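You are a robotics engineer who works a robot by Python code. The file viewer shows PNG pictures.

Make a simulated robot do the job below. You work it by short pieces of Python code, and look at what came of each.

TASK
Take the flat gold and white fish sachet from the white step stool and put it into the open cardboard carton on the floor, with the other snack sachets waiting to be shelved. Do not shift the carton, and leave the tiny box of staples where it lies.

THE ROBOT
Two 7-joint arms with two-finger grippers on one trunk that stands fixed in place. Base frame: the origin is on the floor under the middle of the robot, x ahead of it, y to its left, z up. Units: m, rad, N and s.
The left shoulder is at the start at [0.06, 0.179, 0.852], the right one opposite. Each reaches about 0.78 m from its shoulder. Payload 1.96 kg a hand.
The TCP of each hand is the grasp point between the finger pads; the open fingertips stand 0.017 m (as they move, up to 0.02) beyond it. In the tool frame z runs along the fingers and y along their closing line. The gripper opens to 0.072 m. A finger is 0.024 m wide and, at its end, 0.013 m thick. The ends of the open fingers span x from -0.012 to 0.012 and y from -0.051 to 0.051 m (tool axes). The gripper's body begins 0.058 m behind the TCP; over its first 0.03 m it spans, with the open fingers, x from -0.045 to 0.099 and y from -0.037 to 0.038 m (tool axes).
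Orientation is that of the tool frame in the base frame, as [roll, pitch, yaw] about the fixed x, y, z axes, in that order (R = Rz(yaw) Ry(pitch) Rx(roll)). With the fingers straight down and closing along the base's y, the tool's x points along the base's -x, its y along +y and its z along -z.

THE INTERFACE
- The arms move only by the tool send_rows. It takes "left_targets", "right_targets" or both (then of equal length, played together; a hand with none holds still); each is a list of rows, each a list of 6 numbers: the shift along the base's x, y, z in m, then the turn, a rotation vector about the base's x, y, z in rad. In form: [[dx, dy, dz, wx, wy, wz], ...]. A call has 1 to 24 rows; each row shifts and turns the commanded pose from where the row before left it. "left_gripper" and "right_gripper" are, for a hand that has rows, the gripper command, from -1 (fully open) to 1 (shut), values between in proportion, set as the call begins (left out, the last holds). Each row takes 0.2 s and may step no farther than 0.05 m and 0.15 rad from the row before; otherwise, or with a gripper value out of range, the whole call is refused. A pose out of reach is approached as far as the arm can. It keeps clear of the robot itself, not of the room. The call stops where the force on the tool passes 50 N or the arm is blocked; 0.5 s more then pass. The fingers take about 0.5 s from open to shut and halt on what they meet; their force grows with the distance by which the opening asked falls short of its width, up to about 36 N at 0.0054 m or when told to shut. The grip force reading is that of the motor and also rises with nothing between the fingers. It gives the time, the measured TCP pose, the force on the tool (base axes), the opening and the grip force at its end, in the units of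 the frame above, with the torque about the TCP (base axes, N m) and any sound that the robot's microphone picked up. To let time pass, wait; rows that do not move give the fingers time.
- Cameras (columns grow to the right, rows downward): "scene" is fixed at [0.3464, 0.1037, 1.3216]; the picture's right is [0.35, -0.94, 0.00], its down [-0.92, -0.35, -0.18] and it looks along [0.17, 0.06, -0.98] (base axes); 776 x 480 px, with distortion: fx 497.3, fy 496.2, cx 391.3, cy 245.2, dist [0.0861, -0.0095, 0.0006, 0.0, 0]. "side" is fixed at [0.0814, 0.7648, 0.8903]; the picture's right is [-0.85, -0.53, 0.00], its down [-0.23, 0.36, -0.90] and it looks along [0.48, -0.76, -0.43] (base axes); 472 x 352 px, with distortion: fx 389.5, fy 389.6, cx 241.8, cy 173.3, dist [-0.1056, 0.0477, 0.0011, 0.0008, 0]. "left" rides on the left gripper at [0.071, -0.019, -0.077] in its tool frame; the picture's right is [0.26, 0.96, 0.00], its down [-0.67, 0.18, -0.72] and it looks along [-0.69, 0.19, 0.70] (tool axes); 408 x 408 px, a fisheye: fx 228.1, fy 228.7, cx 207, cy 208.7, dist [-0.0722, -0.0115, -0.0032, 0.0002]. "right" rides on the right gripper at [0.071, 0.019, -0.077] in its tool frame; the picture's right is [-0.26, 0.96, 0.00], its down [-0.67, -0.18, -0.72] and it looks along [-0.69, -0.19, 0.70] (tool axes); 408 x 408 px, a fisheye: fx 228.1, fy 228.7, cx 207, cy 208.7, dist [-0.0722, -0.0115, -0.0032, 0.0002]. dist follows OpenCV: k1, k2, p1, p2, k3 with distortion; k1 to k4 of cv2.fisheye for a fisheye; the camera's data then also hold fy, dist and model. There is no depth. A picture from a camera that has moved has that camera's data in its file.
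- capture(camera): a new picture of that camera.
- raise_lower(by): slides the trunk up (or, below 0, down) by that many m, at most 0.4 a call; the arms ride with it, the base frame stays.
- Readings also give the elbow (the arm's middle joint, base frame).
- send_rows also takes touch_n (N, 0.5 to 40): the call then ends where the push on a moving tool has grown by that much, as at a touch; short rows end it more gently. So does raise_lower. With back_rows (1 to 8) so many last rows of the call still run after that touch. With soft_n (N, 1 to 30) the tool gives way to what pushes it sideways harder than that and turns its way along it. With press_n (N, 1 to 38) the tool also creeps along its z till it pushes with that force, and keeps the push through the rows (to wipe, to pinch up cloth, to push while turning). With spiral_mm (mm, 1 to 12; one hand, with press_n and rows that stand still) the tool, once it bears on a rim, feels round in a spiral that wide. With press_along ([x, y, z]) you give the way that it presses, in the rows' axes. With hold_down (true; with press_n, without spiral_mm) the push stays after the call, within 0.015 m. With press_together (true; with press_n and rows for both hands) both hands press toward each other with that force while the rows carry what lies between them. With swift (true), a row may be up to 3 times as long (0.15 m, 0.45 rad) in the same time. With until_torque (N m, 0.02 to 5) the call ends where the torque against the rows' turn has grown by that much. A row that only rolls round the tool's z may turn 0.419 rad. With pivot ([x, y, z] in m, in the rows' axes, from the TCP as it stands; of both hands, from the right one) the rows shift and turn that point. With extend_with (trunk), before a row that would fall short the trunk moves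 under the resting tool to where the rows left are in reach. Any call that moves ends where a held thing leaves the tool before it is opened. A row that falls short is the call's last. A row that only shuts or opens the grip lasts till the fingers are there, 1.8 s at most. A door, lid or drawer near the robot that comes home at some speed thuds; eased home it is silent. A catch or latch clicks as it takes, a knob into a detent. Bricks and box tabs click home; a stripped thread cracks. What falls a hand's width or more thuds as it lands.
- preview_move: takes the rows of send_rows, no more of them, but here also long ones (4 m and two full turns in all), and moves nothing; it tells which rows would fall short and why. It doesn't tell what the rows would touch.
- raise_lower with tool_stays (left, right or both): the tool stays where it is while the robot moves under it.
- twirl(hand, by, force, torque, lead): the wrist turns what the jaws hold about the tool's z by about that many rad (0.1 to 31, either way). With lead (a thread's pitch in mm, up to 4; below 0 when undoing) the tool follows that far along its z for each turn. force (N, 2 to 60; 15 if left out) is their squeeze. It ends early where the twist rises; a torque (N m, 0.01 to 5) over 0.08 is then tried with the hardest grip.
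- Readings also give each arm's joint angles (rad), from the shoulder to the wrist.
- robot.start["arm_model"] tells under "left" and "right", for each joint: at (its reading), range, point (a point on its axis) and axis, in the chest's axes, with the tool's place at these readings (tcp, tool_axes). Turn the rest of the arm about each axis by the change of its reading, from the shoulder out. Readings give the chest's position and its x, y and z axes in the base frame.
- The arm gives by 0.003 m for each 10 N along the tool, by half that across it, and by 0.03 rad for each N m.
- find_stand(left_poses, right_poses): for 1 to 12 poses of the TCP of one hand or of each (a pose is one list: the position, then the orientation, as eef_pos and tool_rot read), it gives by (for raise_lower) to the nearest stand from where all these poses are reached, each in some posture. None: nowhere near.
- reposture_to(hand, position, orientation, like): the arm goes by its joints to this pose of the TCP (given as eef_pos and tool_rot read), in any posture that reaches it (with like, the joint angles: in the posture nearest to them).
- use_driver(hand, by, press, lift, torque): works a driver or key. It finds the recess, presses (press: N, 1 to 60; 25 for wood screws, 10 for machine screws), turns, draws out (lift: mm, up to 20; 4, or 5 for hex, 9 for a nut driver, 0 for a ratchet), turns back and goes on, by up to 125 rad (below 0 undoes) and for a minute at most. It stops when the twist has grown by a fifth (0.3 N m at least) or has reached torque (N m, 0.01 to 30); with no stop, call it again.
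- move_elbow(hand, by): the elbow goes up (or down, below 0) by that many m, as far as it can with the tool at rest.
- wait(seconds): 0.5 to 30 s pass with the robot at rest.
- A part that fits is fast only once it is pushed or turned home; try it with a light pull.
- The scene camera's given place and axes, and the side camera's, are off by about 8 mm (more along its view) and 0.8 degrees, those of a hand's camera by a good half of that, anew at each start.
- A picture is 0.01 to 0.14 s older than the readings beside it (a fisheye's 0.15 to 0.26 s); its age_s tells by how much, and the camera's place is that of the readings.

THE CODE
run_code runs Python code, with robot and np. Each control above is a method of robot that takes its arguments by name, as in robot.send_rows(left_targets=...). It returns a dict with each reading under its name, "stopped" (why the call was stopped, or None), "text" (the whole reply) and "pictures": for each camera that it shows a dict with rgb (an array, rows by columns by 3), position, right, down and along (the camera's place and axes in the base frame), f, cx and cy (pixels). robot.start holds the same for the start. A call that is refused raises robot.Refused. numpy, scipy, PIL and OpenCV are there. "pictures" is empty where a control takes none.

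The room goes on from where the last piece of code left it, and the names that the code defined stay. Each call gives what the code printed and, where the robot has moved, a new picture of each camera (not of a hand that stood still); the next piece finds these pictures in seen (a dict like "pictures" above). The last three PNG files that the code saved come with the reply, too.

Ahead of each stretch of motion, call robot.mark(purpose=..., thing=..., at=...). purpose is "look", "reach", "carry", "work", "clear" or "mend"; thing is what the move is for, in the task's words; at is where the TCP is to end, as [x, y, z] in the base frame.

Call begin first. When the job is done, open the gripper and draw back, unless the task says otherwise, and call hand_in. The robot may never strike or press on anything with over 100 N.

Request:
begin()

```text
The code runs in /workdir/runs/start0.
time: 0.0
left_eef_pos: [0.3413, 0.2988, 0.7703]
left_tool_rot: [-3.141, -0.001, -3.141]
left_wrist_force: [-0.4, -1.0, 0.6]
left_torque: [0.0, 0.0, 0.02]
left_grip_width: 0.072
left_gripper_force: 0.0
left_joint angles: [0.4, 0.005, -0.003, 2.22, 0.0, 0.916, -0.403]
left_elbow: [0.0944, 0.1955, 1.1213]
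right_eef_pos: [0.4015, -0.0339, 0.7652]
right_tool_rot: [3.141, -0.003, 3.141]
right_wrist_force: [0.8, -0.1, 0.0]
right_torque: [-0.03, 0.0, 0.01]
right_grip_width: 0.0721
right_gripper_force: 0.0
right_joint angles: [-0.438, 0.227, -0.04, 1.965, 0.01, 0.949, 0.391]
right_elbow: [0.1459, -0.14, 1.1056]
trunk travel left (down, up): [-0.397, 0.593]
chest position: [0.0011, 0.0011, 0.8521]
chest axes: [[1.0, 0.0004, -0.0012], [-0.0004, 1.0, -0.0006], [0.0012, 0.0006, 1.0]]
at 0 s; pictures: scene, right, left, side
```

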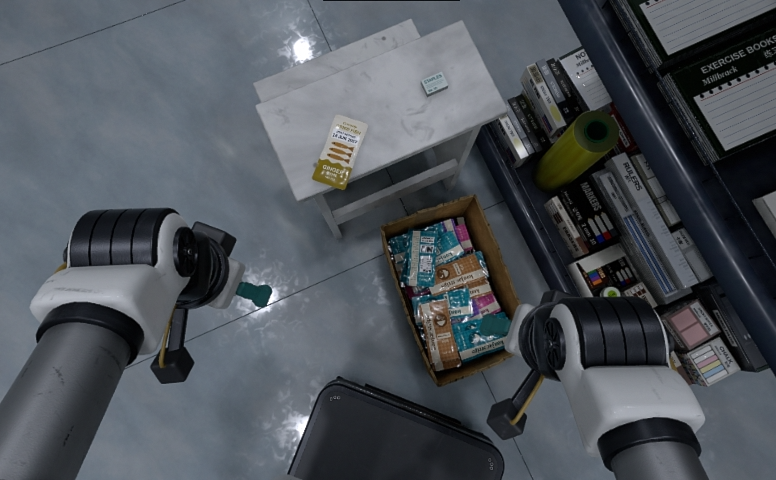

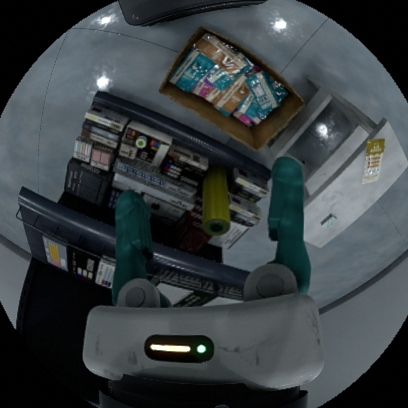

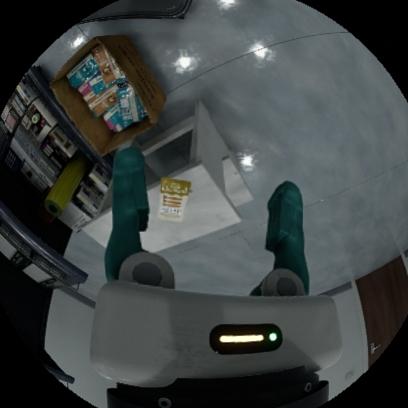

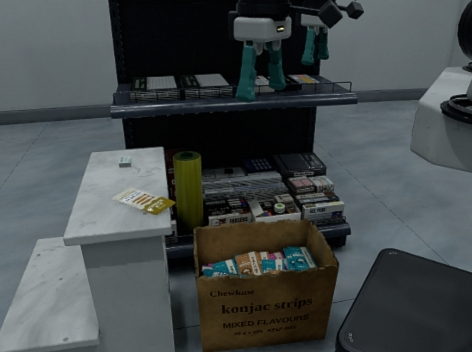

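```python
from PIL import Image
import cv2
print(robot.start.keys())
P=robot.start['pictures']
for k,p in P.items():
    print(k,{a:b for a,b in p.items() if a!='rgb'})
def crop(p,box,s,name):
    im=Image.fromarray(p['rgb']).crop(box)
    im=im.resize((im.width*s,im.height*s),Image.BICUBIC); im.save(name)
crop(P['scene'],(240,0,540,250),4,'a.png')
crop(P['side'],(50,130,200,260),7,'b.png')
crop(P['left'],(110,130,260,260),7,'c.png')
print(robot.start['arm_model'])
```

```text
dict_keys(['stopped', 'text', 'time', 'left_eef_pos', 'left_tool_rot', 'left_wrist_force', 'left_torque', 'left_grip_width', 'left_gripper_force', 'left_joint angles', 'left_elbow', 'right_eef_pos', 'right_tool_rot', 'right_wrist_force', 'right_torque', 'right_grip_width', 'right_gripper_force', 'right_joint angles', 'right_elbow', 'trunk travel left (down, up)', 'chest position', 'chest axes', 'pictures', 'arm_model'])
scene {'position': array([0.3464, 0.1037, 1.3216]), 'right': array([ 0.3519, -0.936 ,  0.    ]), 'down': array([-0.9206, -0.3462, -0.1805]), 'along': array([ 0.169 ,  0.0635, -0.9836]), 'f': 497.3, 'cx': 391.3, 'cy': 245.2, 'fy': 496.2, 'dist': array([ 0.0861, -0.0095,  0.0006,  0.    ,  0.    ]), 'model': 'radial', 'age_s': 0.053}
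right {'position': array([ 0.3301, -0.0144,  0.8429]), 'right': array([ 0.2606,  0.9654, -0.0015]), 'down': array([ 0.6762, -0.1815,  0.7141]), 'along': array([ 0.6891, -0.1871, -0.7   ]), 'f': 228.1, 'cx': 207.0, 'cy': 208.7, 'fy': 228.7, 'dist': array([-0.0722, -0.0115, -0.0032,  0.0002]), 'model': 'fisheye', 'age_s': 0.186}
left {'position': array([0.2695, 0.2801, 0.8468]), 'right': array([-2.624e-01,  9.650e-01, -8.000e-04]), 'down': array([0.6756, 0.1843, 0.7138]), 'along': array([ 0.689 ,  0.1868, -0.7003]), 'f': 228.1, 'cx': 207.0, 'cy': 208.7, 'fy': 228.7, 'dist': array([-0.0722, -0.0115, -0.0032,  0.0002]), 'model': 'fisheye', 'age_s': 0.242}
side {'position': array([0.0814, 0.7648, 0.8903]), 'right': array([-0.8463, -0.5327,  0.    ]), 'down': array([-0.2294,  0.3644, -0.9026]), 'along': array([ 0.4808, -0.7638, -0.4306]), 'f': 389.5, 'cx': 241.8, 'cy': 173.3, 'fy': 389.6, 'dist': array([-0.1056,  0.0477,  0.0011,  0.0008,  0.    ]), 'model': 'radial', 'age_s': 0.023}
{'left': {'at': [0.4002, 0.00593, -0.00367, 2.22023, 0.0, 0.91543, -0.40352], 'range': [[-2.25147, 2.25147], [-0.31416, 2.70526], [-2.56563, 2.56563], [0.03491, 2.56563], [-2.86234, 2.86234], [-2.00713, 0.95993], [-3.00197, 3.00197]], 'point': [[0.0591, 0.1781, -0.0994], [0.059, 0.178, 0.0006], [0.0593, 0.1781, 0.0816], [0.0919, 0.192, 0.2703], [0.1843, 0.2315, 0.2368], [0.3397, 0.298, 0.1073], [0.3398, 0.298, 0.0373]], 'axis': [[-0.0012, -0.0006, 1.0], [-0.3897, 0.921, 0.0001], [-0.0043, -0.0017, -1.0], [-0.393, 0.9195, 0.0001], [-0.7297, -0.312, 0.6084], [-0.393, 0.9195, 0.0002], [-0.0011, -0.0007, 1.0]], 'slides': [False, False, False, False, False, False, False], 'tcp': [0.3399, 0.2981, -0.0807], 'tool_axes': [[-1.0, -0.0003, -0.0011], [-0.0003, 1.0, 0.0007], [0.0011, 0.0007, -1.0]]}, 'right':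 {'at': [-0.43755, 0.22689, -0.04049, 1.96524, 0.011, 0.94963, 0.39113], 'range': [[-2.25147, 2.25147], [-0.31416, 2.70526], [-2.56563, 2.56563], [0.03491, 2.56563], [-2.86234, 2.86234], [-2.00713, 0.95993], [-3.00197, 3.00197]], 'point': [[0.0591, -0.179, -0.0997], [0.059, -0.1791, 0.0003], [0.0754, -0.1714, 0.0793], [0.1448, -0.1405, 0.2557], [0.2385, -0.1014, 0.2256], [0.3987, -0.0352, 0.102], [0.3988, -0.0352, 0.032]], 'axis': [[0.0012, 0.0006, -1.0], [-0.4238, 0.9058, 0.0001], [0.2027, 0.0947, 0.9747], [-0.3876, 0.9218, -0.009], [0.7523, 0.3107, -0.5809], [-0.3818, 0.9243, 0.0], [0.0013, 0.0005, -1.0]], 'slides': [False, False, False, False, False, False, False], 'tcp': [0.3989, -0.0352, -0.086], 'tool_axes': [[-1.0, -0.0005, -0.0013], [-0.0005, 1.0, 0.0005], [0.0013, 0.0005, -1.0]]}}
at 0 s; pictures: a.png, b.png, c.png
```

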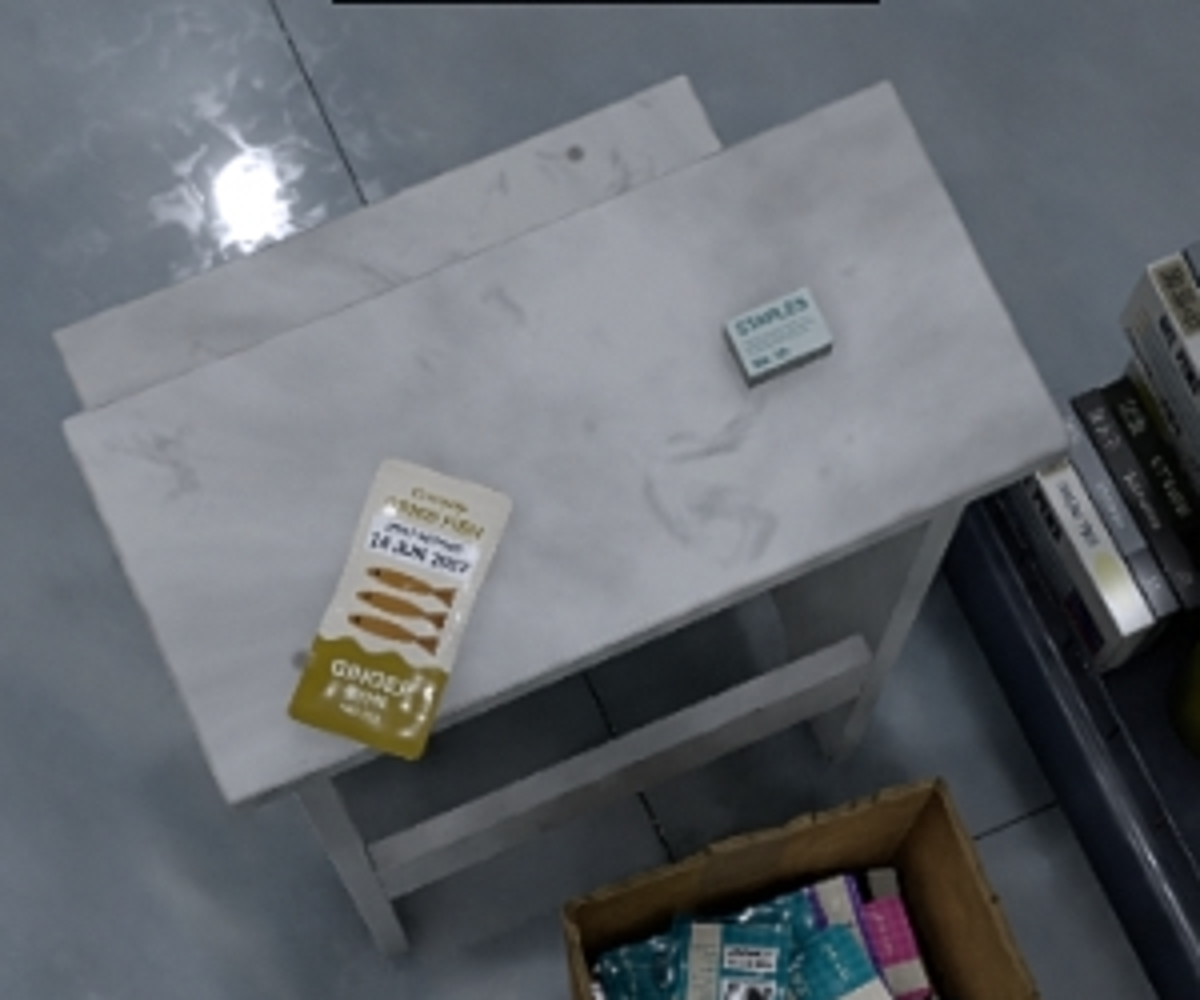

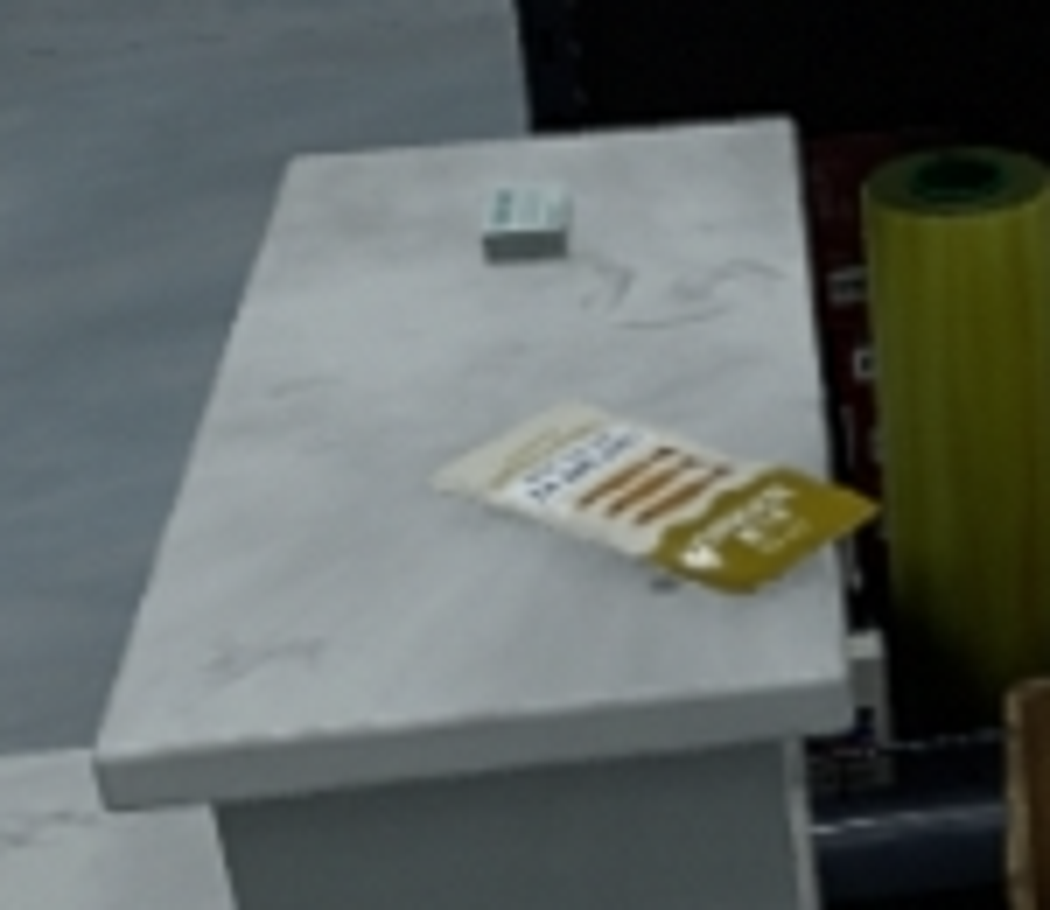

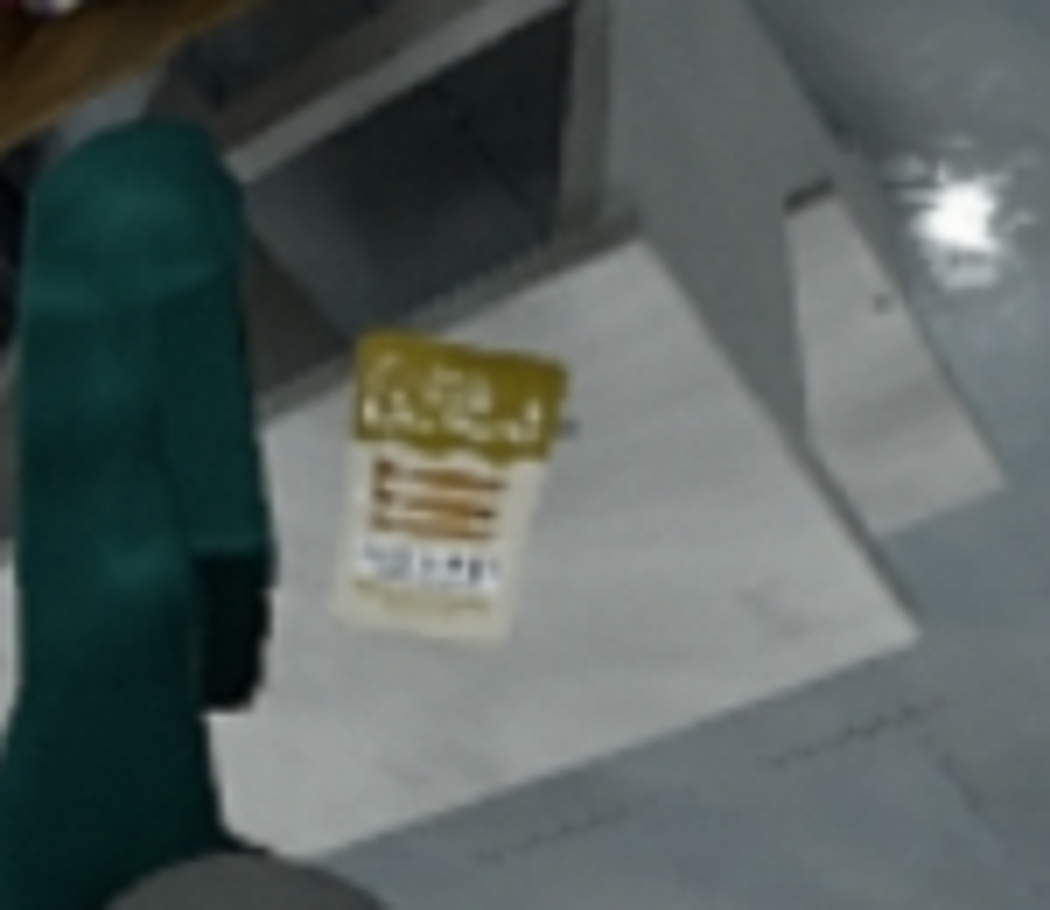

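```python
from scipy.spatial.transform import Rotation as Rot
from scipy.optimize import least_squares
np.set_printoptions(precision=4,suppress=True)
def Kmat(p): return np.array([[p['f'],0,p['cx']],[0,p['fy'],p['cy']],[0,0,1.]])
def Rc(p):
    M=np.stack([p['right'],p['down'],p['along']],1); u,s,vt=np.linalg.svd(M); return u@vt
def ray(p,uv):
    a=np.array(uv,float).reshape(1,1,2)
    if p['model']=='fisheye': n=cv2.fisheye.undistortPoints(a,Kmat(p),np.array(p['dist'],float))[0,0]
    else: n=cv2.undistortPoints(a,Kmat(p),np.array(p['dist'],float))[0,0]
    d=Rc(p)@np.array([n[0],n[1],1]); return np.array(p['position']),d/np.linalg.norm(d)
def proj(p,X):
    X=np.atleast_2d(X); Y=((X-p['position'])@Rc(p)).reshape(-1,1,3)
    if p['model']=='fisheye': u,_=cv2.fisheye.projectPoints(Y,np.zeros(3),np.zeros(3),Kmat(p),np.array(p['dist'],float))
    else: u,_=cv2.projectPoints(Y,np.zeros(3),np.zeros(3),Kmat(p),np.array(p['dist'],float))
    return u.reshape(-1,2)
def tri(obs):
    A=np.zeros((3,3));b=np.zeros(3);rs=[]
    for p,uv in obs:
        o,d=ray(p,uv);M=np.eye(3)-np.outer(d,d);A+=M;b+=M@o;rs.append((o,M))
    X=np.linalg.solve(A,b); return X,[round(float(np.linalg.norm(M@(X-o))),4) for o,M in rs]
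def onz(p,uv,z):
    o,d=ray(p,uv); return o+d*(z-o[2])/d[2]
def un(box,s): return lambda x,y:(box[0]+(x+.5)/s-.5,box[1]+(y+.5)/s-.5)
A=un((240,0),4);B=un((50,130),7);C=un((110,130),7)
pts={
's_nearR':dict(scene=A(420,762),side=B(882,508),left=C(360,327)),
's_nearL':dict(scene=A(287,713),side=B(742,598),left=C(572,364)),
's_farL':dict(scene=A(385,456),side=B(425,480),left=C(503,648)),
's_farR':dict(scene=A(514,496),side=B(565,400),left=C(330,620)),
't_nearL':dict(scene=A(229,804),side=B(848,678),left=C(642,236)),
't_farL':dict(scene=A(63,422),side=B(95,760),left=C(922,634)),
't_farR':dict(scene=A(888,80),side=B(290,157)),
't_nearR':dict(scene=A(1070,446),side=B(795,117)),
}
for k,o in pts.items():
    print(k,*tri([(P[c],uv) for c,uv in o.items()]), tri([(P[c],uv) for c,uv in o.items() if c!='left'])[0])
crop(P['scene'],(360,180,560,400),5,'a.png')
crop(P['side'],(170,190,370,352),6,'b.png')
crop(P['right'],(270,90,408,260),7,'c.png')
```

```text
s_nearR [0.5488 0.2644 0.5037] [0.0004, 0.0036, 0.0034] [0.5495 0.2653 0.5056]
s_nearL [0.5474 0.3243 0.5048] [0.0013, 0.0032, 0.0043] [0.5483 0.3251 0.5074]
s_farL [0.6703 0.3279 0.5051] [0.0014, 0.0035, 0.0047] [0.6707 0.3286 0.5084]
s_farR [0.6735 0.2694 0.5044] [0.001, 0.004, 0.0048] [0.674  0.2701 0.5078]
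t_nearL [0.5025 0.3331 0.5008] [0.0012, 0.0026, 0.0036] [0.5034 0.334  0.5028]
t_farL [0.6365 0.4648 0.4985] [0.0029, 0.0045, 0.0067] [0.6367 0.4659 0.5035]
t_farR [0.9159 0.184  0.5057] [0.001, 0.001] [0.9159 0.184  0.5057]
t_nearR [0.7802 0.052  0.5055] [0.0007, 0.0007] [0.7802 0.052  0.5055]
at 0 s; pictures: a.png, b.png, c.png
```

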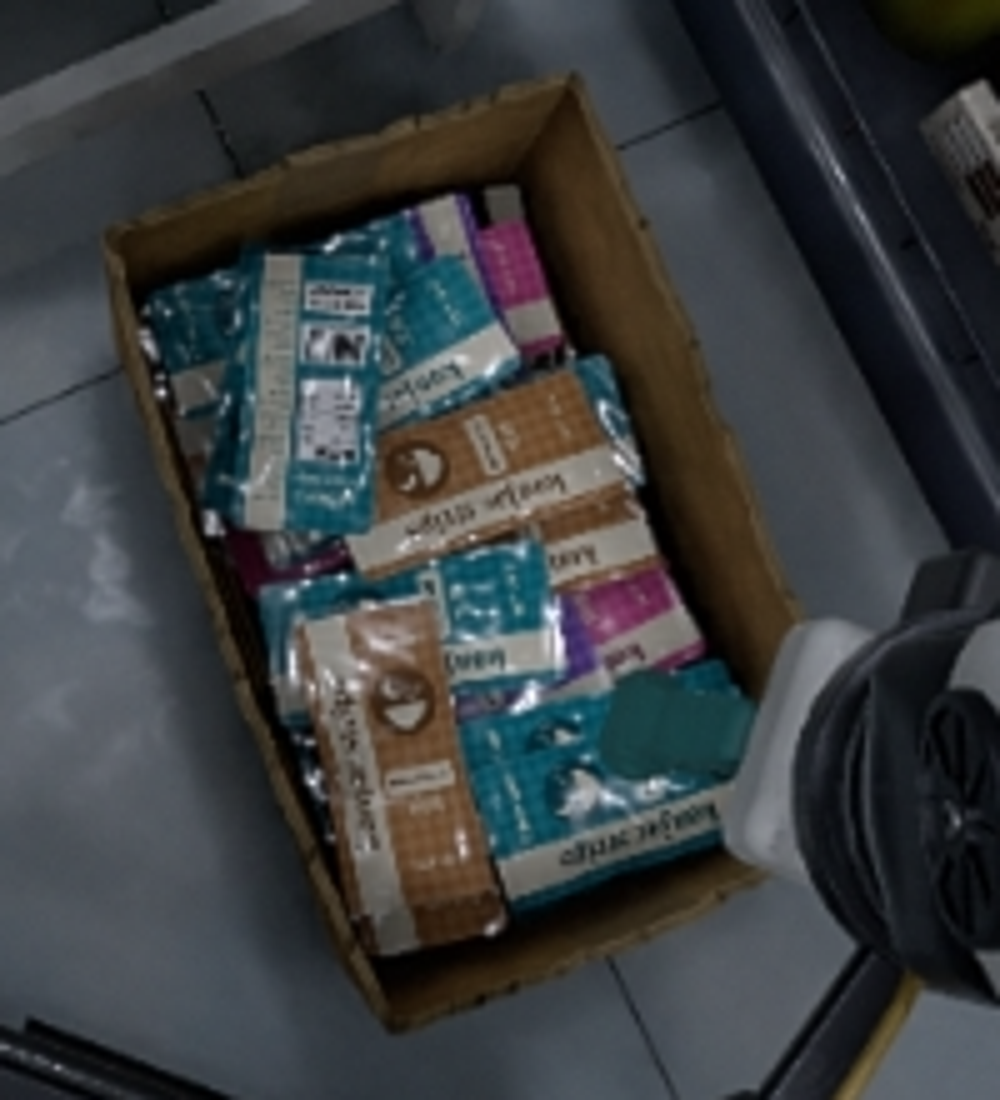

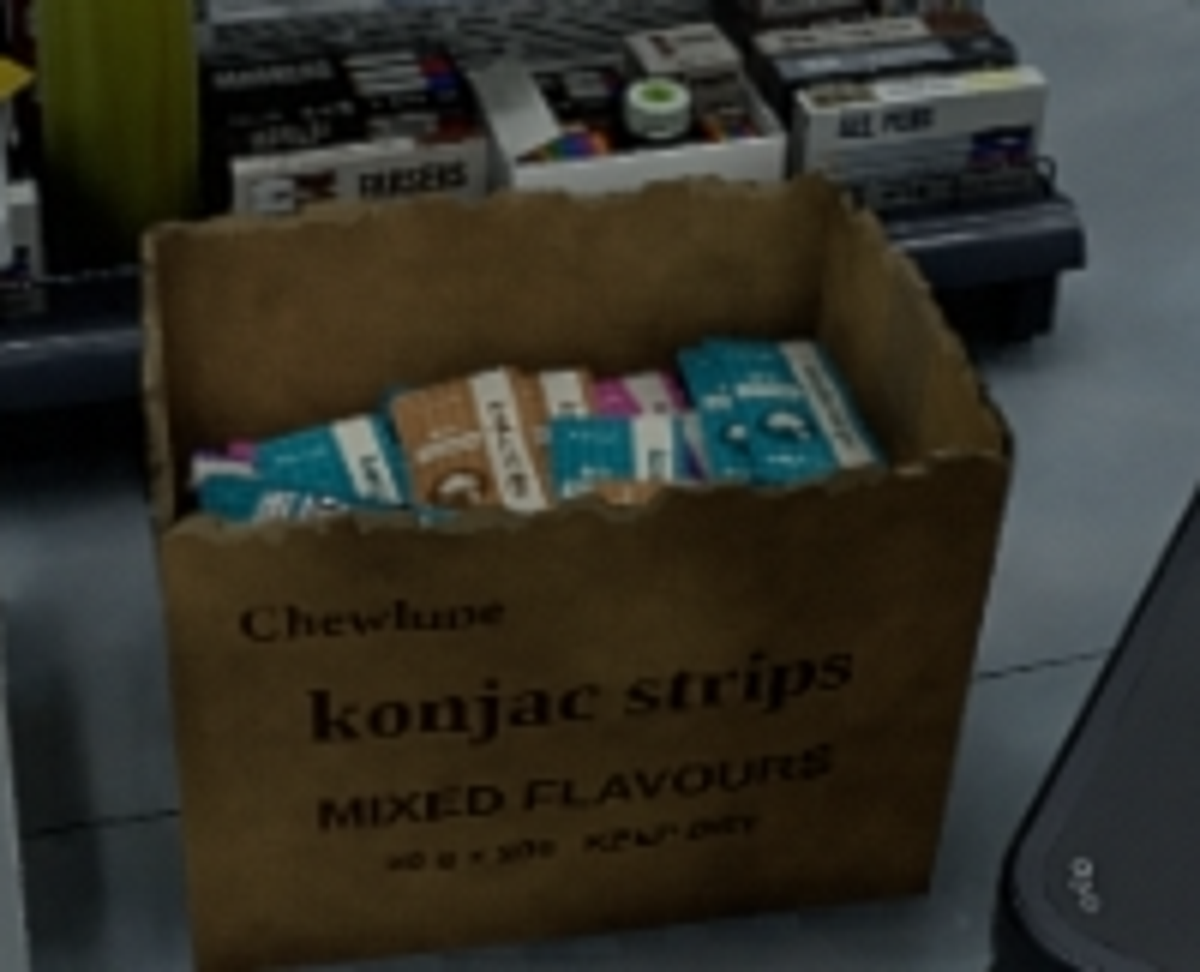

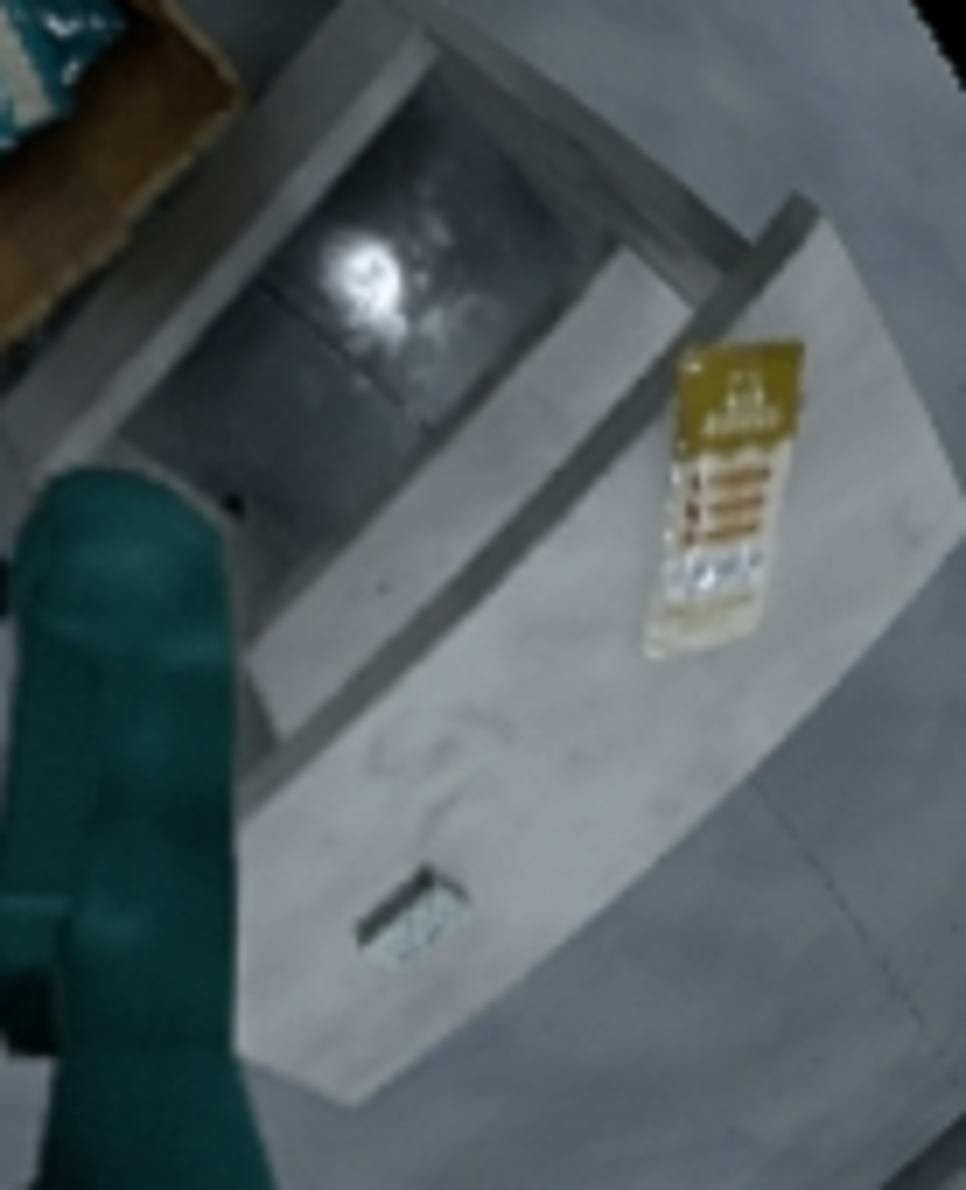

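```python
A2=un((360,180),5);B2=un((170,190),6);D=un((270,90),7)
pts['s_nearR']['right']=D(682,345);pts['s_nearL']['right']=D(806,340);pts['s_farL']['right']=D(757,636);pts['s_farR']['right']=D(641,662)
pts['t_nearL']['right']=D(822,211);pts['t_farR']['right']=D(352,1108)
for k,o in pts.items():
    print(k,*tri([(P[c],uv) for c,uv in o.items()]))
cp={'farL':dict(scene=A2(105,232),side=B2(163,535)),
'farR':dict(scene=A2(577,72),side=B2(145,228)),
'nearL':dict(scene=A2(392,1036),side=B2(1012,450)),
'brown1':dict(scene=A2(572,370),side=B2(388,397)),
'brown2':dict(scene=A2(632,478),side=B2(512,367)),
'teal':dict(scene=A2(540,538),side=B2(552,418)),
'teal2':dict(scene=A2(392,256),side=B2(200,478)),
}
for k,o in cp.items():
    print(k,*tri([(P[c],uv) for c,uv in o.items()]))
print('nearR',onz(P['side'],B2(828,172),0.28))
print('roll top',tri([(P['scene'],(596,131)),(P['side'],(186.5,155.5))]))
# shelf front edge
for z in (0.55,0.6,0.65):
    a=onz(P['scene'],(560,0),z);b=onz(P['scene'],(765,350),z)
    c=onz(P['side'],(112,108),z);d=onz(P['side'],(356,96),z)
    print(z,a,b,c,d)
for z in (0.2,0.25,0.3):
    print('base',z,onz(P['scene'],(335,397),z),onz(P['scene'],(491,463),z),onz(P['side'],(350,337),z),onz(P['side'],(392,254),z))
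down=[np.pi,0,np.pi]
print(robot.find_stand(left_poses=[[0.61,0.297,0.6]+down,[0.61,0.297,0.515]+down,[0.42,0.03,0.42]+down,[0.42,0.03,0.22]+down]))
```

```text
s_nearR [0.5506 0.2636 0.5026] [0.0023, 0.003, 0.0039, 0.003]
s_nearL [0.5498 0.3234 0.5035] [0.0025, 0.0026, 0.0051, 0.0041]
s_farL [0.673  0.3269 0.5038] [0.0027, 0.0032, 0.0053, 0.0039]
s_farR [0.6758 0.2684 0.5033] [0.0022, 0.0037, 0.0053, 0.0032]
t_nearL [0.5054 0.332  0.4985] [0.0032, 0.0024, 0.0043, 0.0046]
t_farL [0.6365 0.4648 0.4985] [0.0029, 0.0045, 0.0067]
t_farR [0.9187 0.1818 0.5023] [0.0022, 0.0027, 0.0029]
t_nearR [0.7802 0.052  0.5055] [0.0007, 0.0007]
farL [0.5593 0.2085 0.265 ] [0.0003, 0.0003]
farR [0.6998 0.0408 0.2674] [0.0009, 0.0009]
nearL [ 0.2877 -0.0198  0.2673] [0.0014, 0.0014]
brown1 [ 0.5931 -0.0088  0.1785] [0.0014, 0.0014]
brown2 [ 0.5506 -0.0508  0.1875] [0.0015, 0.0015]
teal [ 0.5096 -0.0197  0.1936] [0.0008, 0.0008]
teal2 [0.6214 0.092  0.1834] [0.01, 0.01]
nearR [ 0.4359 -0.1613  0.28  ]
roll top (array([ 0.8564, -0.1283,  0.397 ]), [0.0003, 0.0003])
0.55 [0.9729 0.0358 0.55  ] [ 0.5251 -0.4101  0.55  ] [ 1.0725 -0.0287  0.55  ] [ 0.4581 -0.595   0.55  ]
0.6 [0.9323 0.0402 0.6   ] [ 0.5136 -0.3768  0.6   ] [0.9269 0.0879 0.6   ] [ 0.4027 -0.3952  0.6   ]
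0.65 [0.8917 0.0446 0.65  ] [ 0.502  -0.3435  0.65  ] [0.7813 0.2045 0.65  ] [ 0.3474 -0.1954  0.65  ]
base 0.2 [0.1849 0.1724 0.2   ] [ 0.1793 -0.1812  0.2   ] [0.2009 0.1251 0.2   ] [ 0.1929 -0.2317  0.2   ]
base 0.25 [0.1921 0.1693 0.25  ] [ 0.1867 -0.1685  0.25  ] [0.1922 0.1714 0.25  ] [ 0.1848 -0.1596  0.25  ]
base 0.3 [0.1993 0.1663 0.3   ] [ 0.1942 -0.1558  0.3   ] [0.1836 0.2178 0.3   ] [ 0.1768 -0.0874  0.3   ]
{'stopped': None, 'text': 'by: None', 'by': None, 'pictures': {}}
at 0 s; pictures: scene, side
```

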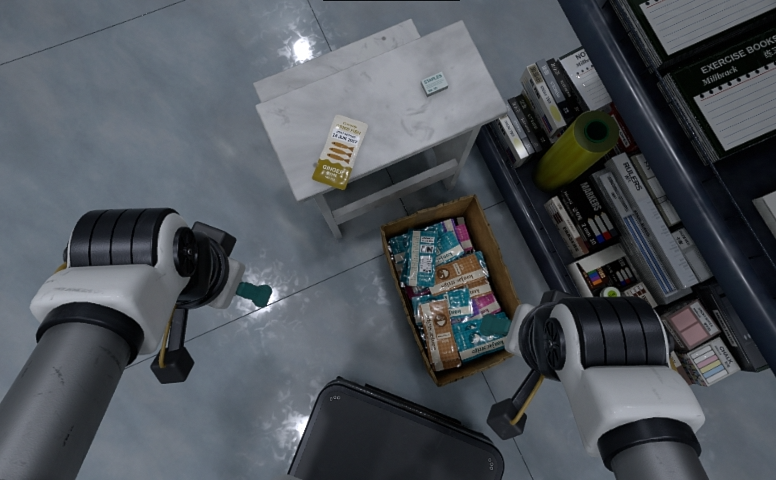

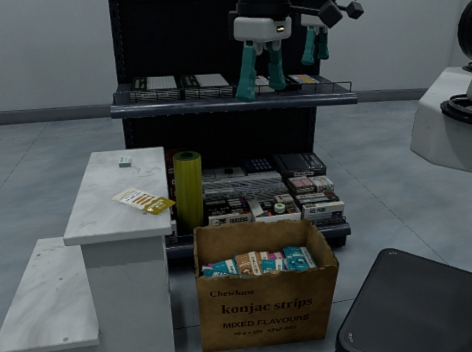

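```python
R0=Rot.from_euler('xyz',down)
def ori(yaw,tilt):
    # fingers lean forward (along heading) by tilt; heading yaw
    return Rot.from_euler('z',yaw,degrees=True)*Rot.from_euler('y',-tilt,degrees=True)*R0
def pose(p,R): return list(map(float,p))+list(map(float,R.as_euler('xyz')))
print(ori(0,20).as_matrix())
for t in (0,5,10,15,20,25,30):
    out=[]
    for p in ([0.612,0.296,0.52],[0.612,0.296,0.58],[0.595,0.296,0.52]):
        out.append(robot.find_stand(left_poses=[pose(p,ori(2,t))])['by'])
    out.append(robot.find_stand(left_poses=[pose([0.5,0.02,0.23],ori(20,t))])['by'])
    out.append(robot.find_stand(left_poses=[pose([0.612,0.296,0.52],ori(2,t)),pose([0.59,0.296,0.57],ori(2,t)),pose([0.5,0.02,0.23],ori(20,t))])['by'])
    print(t,out)
```

```text
[[-0.9397  0.      0.342 ]
 [ 0.      1.      0.    ]
 [-0.342   0.     -0.9397]]
0 [None, None, -0.1, -0.3, None]
5 [-0.1, -0.1, -0.1, -0.3, -0.2]
10 [-0.1, -0.1, -0.1, -0.3, -0.2]
15 [-0.1, -0.1, -0.1, -0.2, -0.2]
20 [-0.1, -0.1, -0.1, -0.2, -0.2]
25 [-0.1, -0.1, -0.1, -0.2, -0.2]
30 [-0.1, -0.1, -0.1, -0.2, -0.2]
at 0 s; pictures: scene, side
```

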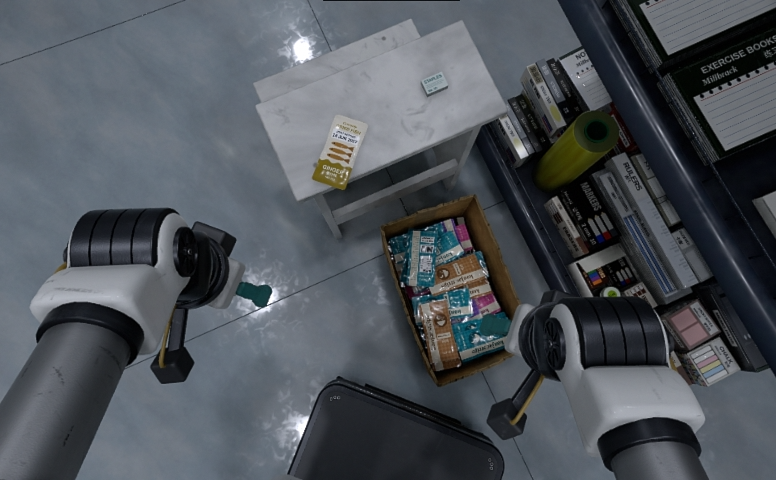

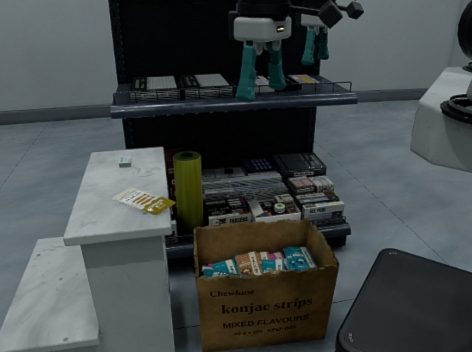

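```python
AM=robot.start['arm_model']
def fk(h,q,dz=0):
    m=AM[h];T=np.eye(4);ps=[]
    for i in range(7):
        a=np.array(m['axis'][i]);a=a/np.linalg.norm(a);p=np.array(m['point'][i])
        ps.append(T[:3,:3]@p+T[:3,3])
        R=Rot.from_rotvec(a*(q[i]-m['at'][i])).as_matrix();M=np.eye(4);M[:3,:3]=R;M[:3,3]=p-R@p;T=T@M
    c=np.array([0.0011,0.0011,0.8521+dz])
    return T[:3,:3]@np.array(m['tcp'])+T[:3,3]+c,T[:3,:3]@np.array(m['tool_axes']).T,np.array(ps)+c
def ik(h,p,R,dz,q0=None):
    m=AM[h];q0=np.array(m['at']) if q0 is None else q0;rg=np.array(m['range'])
    def f(q):
        a,b,_=fk(h,q,dz);return np.r_[a-p,0.3*(Rot.from_matrix(b)*R.inv()).as_rotvec(),0.002*(q-q0)]
    s=least_squares(f,np.clip(q0,rg[:,0]+1e-4,rg[:,1]-1e-4),bounds=(rg[:,0],rg[:,1]));return s.x,np.linalg.norm(s.fun[:6])
np.set_printoptions(precision=3,suppress=True,linewidth=200)
for dz in (-0.15,-0.2,-0.25,-0.3):
    for t in (5,8,12):
        print(dz,t)
        for p,y in (([0.605,0.296,0.517],2),([0.6,0.296,0.57],2),([0.49,0.03,0.22],20)):
            q,e=ik('left',np.array(p),ori(y,t),dz);print('   ',q,round(e,4),fk('left',q,dz)[2][3])
print(ik('right',np.array([0.31,-0.25,0.565]),ori(0,0),-0.2))
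crop(P['side'],(220,0,370,110),7,'b.png')
crop(P['scene'],(200,250,300,330),10,'a.png')
```

```text
-0.15 5
    [ 0.227  0.984  0.019  1.095  0.     0.96  -0.182] 0.0068 [0.298 0.233 0.824]
    [ 0.232  0.827  0.022  1.215 -0.     0.96  -0.183] 0.0202 [0.276 0.229 0.86 ]
    [-0.467  1.57  -0.162  1.113  0.251  0.411  0.593] 0.0001 [0.304 0.062 0.669]
-0.15 8
    [ 0.225  0.97   0.01   1.117  0.023  0.919 -0.198] 0.0001 [0.296 0.233 0.827]
    [ 0.243  0.833  0.035  1.192  0.     0.96  -0.186] 0.0076 [0.277 0.231 0.859]
    [-0.516  1.562 -0.204  1.156  0.293  0.347  0.6  ] 0.0001 [0.299 0.052 0.672]
-0.15 12
    [ 0.235  0.921  0.017  1.214  0.037  0.802 -0.214] 0.0 [0.289 0.233 0.839]
    [ 0.24   0.809  0.021  1.231  0.032  0.897 -0.209] 0.0 [0.273 0.23  0.864]
    [-0.586  1.559 -0.263  1.206  0.363  0.269  0.603] 0.0001 [0.29  0.037 0.673]
-0.2 5
    [ 0.229  0.847  0.022  1.192 -0.     0.96  -0.181] 0.0215 [0.279 0.229 0.806]
    [ 0.235  0.705  0.025  1.288 -0.     0.96  -0.181] 0.0381 [0.256 0.225 0.836]
    [-0.481  1.384 -0.167  1.304  0.261  0.407  0.567] 0.0001 [0.303 0.059 0.669]
-0.2 8
    [ 0.24   0.853  0.034  1.168  0.     0.96  -0.184] 0.0089 [0.28  0.232 0.804]
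    [ 0.247  0.709  0.04   1.268 -0.     0.96  -0.184] 0.0254 [0.256 0.227 0.835]
    [-0.53   1.378 -0.207  1.343  0.3    0.346  0.57 ] 0.0001 [0.298 0.048 0.671]
-0.2 12
    [ 0.237  0.834  0.02   1.197  0.032  0.906 -0.207] 0.0001 [0.277 0.231 0.809]
    [ 0.264  0.715  0.059  1.239  0.001  0.96  -0.188] 0.0085 [0.256 0.23  0.834]
    [-0.6    1.377 -0.264  1.389  0.365  0.269  0.567] 0.0001 [0.289 0.033 0.672]
-0.25 5
    [ 0.232  0.724  0.024  1.266 -0.     0.96  -0.179] 0.0391 [0.259 0.225 0.782]
    [ 0.238  0.597  0.029  1.34  -0.     0.96  -0.18 ] 0.0584 [0.235 0.22  0.807]
    [-0.488  1.216 -0.17   1.446  0.237  0.433  0.57 ] 0.0001 [0.297 0.06  0.665]
-0.25 8
    [ 0.244  0.729  0.039  1.245 -0.     0.96  -0.182] 0.0264 [0.26  0.227 0.781]
    [ 0.252  0.599  0.046  1.322 -0.     0.96  -0.181] 0.0457 [0.235 0.223 0.806]
    [-0.539  1.21  -0.212  1.483  0.27   0.373  0.574] 0.0001 [0.291 0.05  0.667]
-0.25 12
    [ 0.26   0.736  0.058  1.216  0.     0.96  -0.186] 0.0095 [0.26 0.23 0.78]
    [ 0.272  0.603  0.068  1.296 -0.     0.96  -0.184] 0.0287 [0.235 0.225 0.806]
    [-0.612  1.209 -0.272  1.528  0.328  0.296  0.572] 0.0001 [0.281 0.035 0.667]
-0.3 5
    [ 0.235  0.615  0.028  1.32  -0.     0.96  -0.178] 0.059 [0.239 0.221 0.753]
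    [ 0.242  0.502  0.034  1.374 -0.     0.96  -0.178] 0.0805 [0.216 0.216 0.773]
    [-0.489  1.059 -0.168  1.55   0.188  0.483  0.595] 0.0 [0.285 0.066 0.655]
-0.3 8
    [ 0.249  0.618  0.044  1.301 -0.     0.96  -0.18 ] 0.0463 [0.239 0.223 0.753]
    [ 0.259  0.503  0.053  1.356 -0.     0.96  -0.179] 0.0678 [0.215 0.218 0.773]
    [-0.542  1.052 -0.213  1.587  0.212  0.423  0.604] 0.0001 [0.279 0.056 0.657]
-0.3 12
    [ 0.267  0.623  0.066  1.274 -0.     0.96  -0.183] 0.0293 [0.239 0.226 0.752]
    [ 0.281  0.507  0.078  1.332 -0.     0.96  -0.181] 0.0508 [0.215 0.221 0.772]
    [-0.621  1.05  -0.28   1.633  0.259  0.346  0.607] 0.0001 [0.269 0.041 0.658]
(array([-0.154, -0.155, -0.414,  2.399, -0.081,  0.887, -0.204]), np.float64(2.2827834685317188e-05))
at 0 s; pictures: b.png, a.png
```

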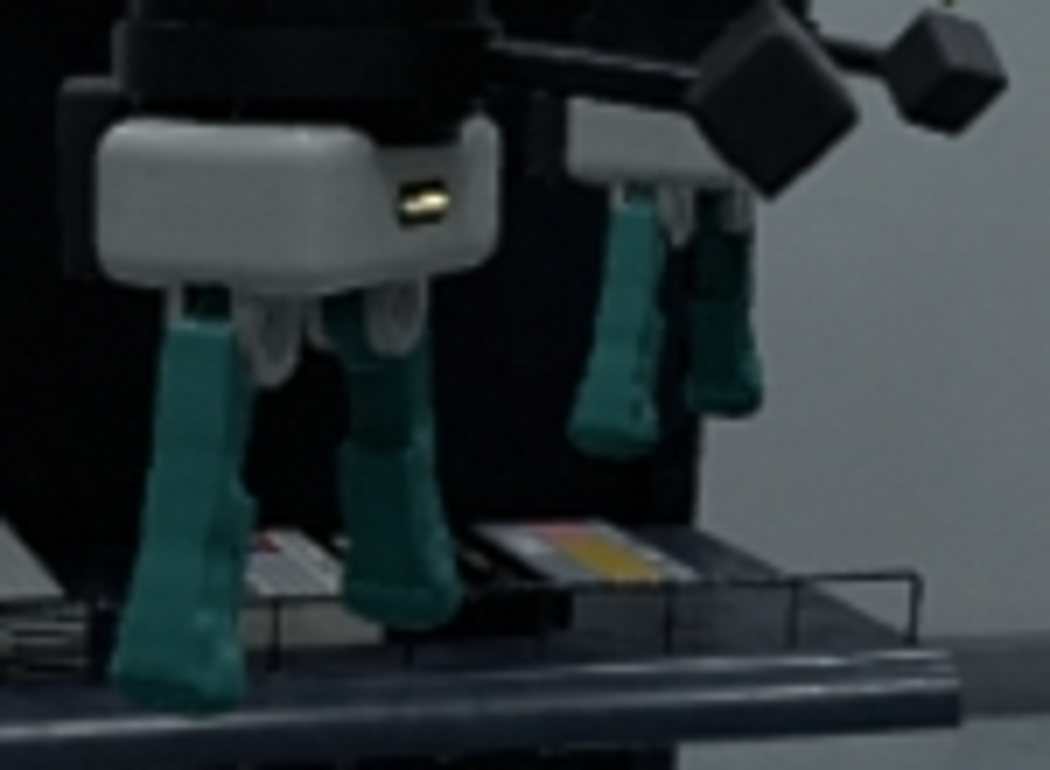

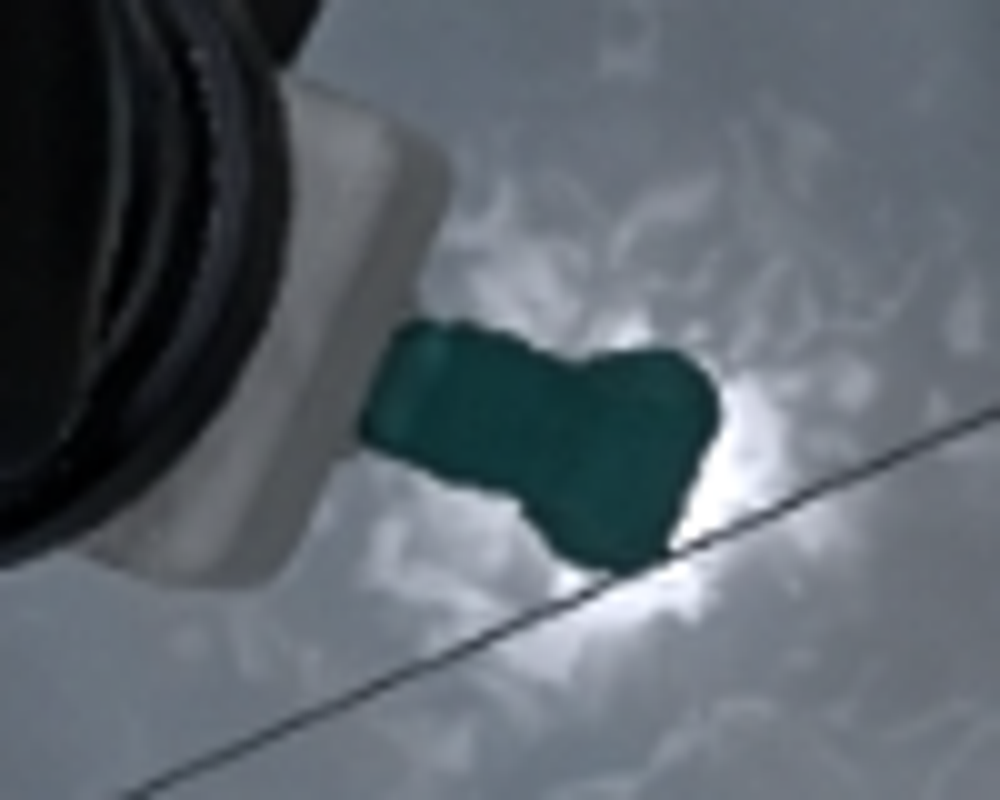

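```python
for dz in (-0.08,-0.1,-0.12,-0.14):
    for t in (4,6,8):
        print(dz,t)
        for p,y in (([0.607,0.296,0.517],2),([0.6,0.296,0.555],2),([0.49,0.03,0.21],30)):
            q,e=ik('left',np.array(p),ori(y,t),dz);print('   ',q,round(e,4),fk('left',q,dz)[2][3])
```

```text
-0.08 4
    [ 0.215  1.186  0.     0.949  0.016  0.939 -0.189] 0.0001 [0.317 0.235 0.842]
    [ 0.224  1.064  0.012  1.048  0.003  0.96  -0.185] 0.0007 [0.306 0.235 0.874]
    [-0.397  2.018 -0.121  0.476  0.092  0.609  0.9  ] 0.0003 [0.273 0.095 0.625]
-0.08 6
    [ 0.218  1.156  0.003  1.008  0.022  0.875 -0.195] 0.0001 [0.315 0.235 0.85 ]
    [ 0.222  1.039  0.005  1.097  0.02   0.904 -0.197] 0.0001 [0.304 0.234 0.88 ]
    [-0.429  1.989 -0.162  0.544  0.114  0.553  0.927] 0.0003 [0.274 0.087 0.632]
-0.08 8
    [ 0.222  1.13   0.006  1.063  0.029  0.813 -0.203] 0.0001 [0.312 0.236 0.857]
    [ 0.227  1.014  0.008  1.148  0.026  0.844 -0.204] 0.0001 [0.301 0.234 0.886]
    [-0.463  1.969 -0.203  0.596  0.135  0.506  0.956] 0.0002 [0.274 0.08  0.637]
-0.1 4
    [ 0.221  1.135  0.012  0.977  0.003  0.96  -0.183] 0.0009 [0.313 0.235 0.836]
    [ 0.226  1.004  0.015  1.096  0.     0.96  -0.183] 0.0054 [0.3   0.234 0.869]
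    [-0.43   1.865 -0.154  0.715  0.178  0.528  0.848] 0.0002 [0.288 0.08  0.642]
-0.1 6
    [ 0.219  1.109  0.004  1.028  0.02   0.903 -0.194] 0.0001 [0.311 0.235 0.842]
    [ 0.223  0.998  0.006  1.103  0.018  0.938 -0.195] 0.0001 [0.299 0.233 0.87 ]
    [-0.463  1.852 -0.188  0.755  0.198  0.485  0.871] 0.0001 [0.287 0.073 0.645]
-0.1 8
    [ 0.223  1.082  0.007  1.082  0.027  0.841 -0.202] 0.0001 [0.308 0.235 0.849]
    [ 0.227  0.972  0.009  1.154  0.024  0.879 -0.202] 0.0001 [0.296 0.233 0.877]
    [-0.498  1.843 -0.225  0.789  0.219  0.446  0.895] 0.0001 [0.284 0.066 0.648]
-0.12 4
    [ 0.222  1.073  0.014  1.028  0.     0.96  -0.181] 0.0049 [0.307 0.234 0.831]
    [ 0.227  0.947  0.016  1.139 -0.     0.96  -0.183] 0.0106 [0.293 0.232 0.863]
    [-0.45   1.757 -0.167  0.868  0.228  0.488  0.808] 0.0001 [0.296 0.072 0.65 ]
-0.12 6
    [ 0.219  1.066  0.005  1.04   0.019  0.934 -0.193] 0.0001 [0.307 0.234 0.833]
    [ 0.233  0.952  0.023  1.122  0.001  0.96  -0.186] 0.0023 [0.293 0.234 0.861]
    [-0.484  1.749 -0.199  0.9    0.248  0.449  0.827] 0.0001 [0.293 0.064 0.652]
-0.12 8
    [ 0.223  1.038  0.008  1.094  0.025  0.873 -0.2  ] 0.0001 [0.304 0.234 0.84 ]
    [ 0.228  0.934  0.011  1.155  0.023  0.917 -0.2  ] 0.0001 [0.291 0.232 0.866]
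    [-0.52   1.744 -0.233  0.928  0.27   0.414  0.847] 0.0001 [0.29  0.057 0.653]
-0.14 4
    [ 0.223  1.014  0.015  1.075 -0.     0.96  -0.18 ] 0.0095 [0.301 0.233 0.826]
    [ 0.227  0.891  0.017  1.178 -0.     0.96  -0.182] 0.0165 [0.286 0.231 0.856]
    [-0.464  1.665 -0.174  0.987  0.26   0.465  0.776] 0.0001 [0.3   0.066 0.654]
-0.14 6
    [ 0.228  1.021  0.02   1.056  0.003  0.96  -0.185] 0.0012 [0.302 0.234 0.825]
    [ 0.234  0.896  0.025  1.162  0.     0.96  -0.185] 0.0081 [0.286 0.232 0.855]
    [-0.498  1.659 -0.205  1.015  0.279  0.428  0.793] 0.0001 [0.297 0.058 0.655]
-0.14 8
    [ 0.224  0.998  0.009  1.1    0.023  0.908 -0.198] 0.0001 [0.299 0.233 0.83 ]
    [ 0.229  0.899  0.012  1.149  0.021  0.957 -0.198] 0.0001 [0.287 0.231 0.854]
    [-0.534  1.656 -0.237  1.04   0.302  0.394  0.81 ] 0.0001 [0.293 0.051 0.657]
at 0 s; pictures: none, as the robot has not moved
```

```python
from scipy.special import comb
def path_rows(ctrl,Ra,Rb,n):
    ctrl=np.array(ctrl,float);k=len(ctrl)-1
    u=np.linspace(0,1,400);Bz=sum(comb(k,i)*(u**i*(1-u)**(k-i))[:,None]*ctrl[i] for i in range(k+1))
    L=np.r_[0,np.cumsum(np.linalg.norm(np.diff(Bz,axis=0),axis=1))]
    t=np.linspace(0,1,n+1);s=3*t**2-2*t**3
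    Pp=np.stack([np.interp(s*L[-1],L,Bz[:,j]) for j in range(3)],1)
    w=(Rb*Ra.inv()).as_rotvec()
    return np.c_[np.diff(Pp,axis=0),np.diff(s)[:,None]*w].tolist()
def cur(r,h='left'): return np.array(r[h+'_eef_pos']),Rot.from_euler('xyz',r[h+'_tool_rot'])
hover=np.array([0.603,0.2955,0.555]);Rg=ori(2,6)
robot.mark(purpose='reach',thing='fish sachet',at=hover.tolist())
r=robot.raise_lower(by=-0.1);print(r['text'])
pl,Rl=cur(r);pr,Rr=cur(r,'right')
L=path_rows([pl,[0.56,0.2955,0.64],hover],Rl,Rg,12)
Rr_=path_rows([pr,[0.34,-0.23,pr[2]]],Rr,Rr,12)
pv=robot.preview_move(left_targets=L,right_targets=Rr_);print(pv['text'])
```

```text
time: 1.8
left_eef_pos: [0.3413, 0.2993, 0.6691]
left_tool_rot: [-3.14, -0.001, -3.14]
left_wrist_force: [-0.7, 0.1, -0.1]
left_torque: [0.0, 0.01, 0.02]
left_grip_width: 0.072
left_gripper_force: 0.1
left_joint angles: [0.408, 0.007, 0.005, 2.218, 0.0, 0.916, -0.403]
left_elbow: [0.092, 0.1923, 1.0254]
right_eef_pos: [0.4003, -0.0343, 0.6647]
right_tool_rot: [-3.141, -0.003, 3.141]
right_wrist_force: [0.4, 0.2, -0.1]
right_torque: [-0.01, 0.0, 0.0]
right_grip_width: 0.0721
right_gripper_force: 0.0
right_joint angles: [-0.44, 0.229, -0.042, 1.963, 0.012, 0.951, 0.391]
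right_elbow: [0.1473, -0.1375, 1.0093]
trunk travel left (down, up): [-0.297, 0.693]
chest position: [0.0003, 0.0005, 0.7519]
chest axes: [[1.0, 0.0, -0.0013], [0.0, 1.0, -0.0007], [0.0013, 0.0007, 1.0]]
every row is in reach
at 2 s; pictures: scene, right, left, side
```

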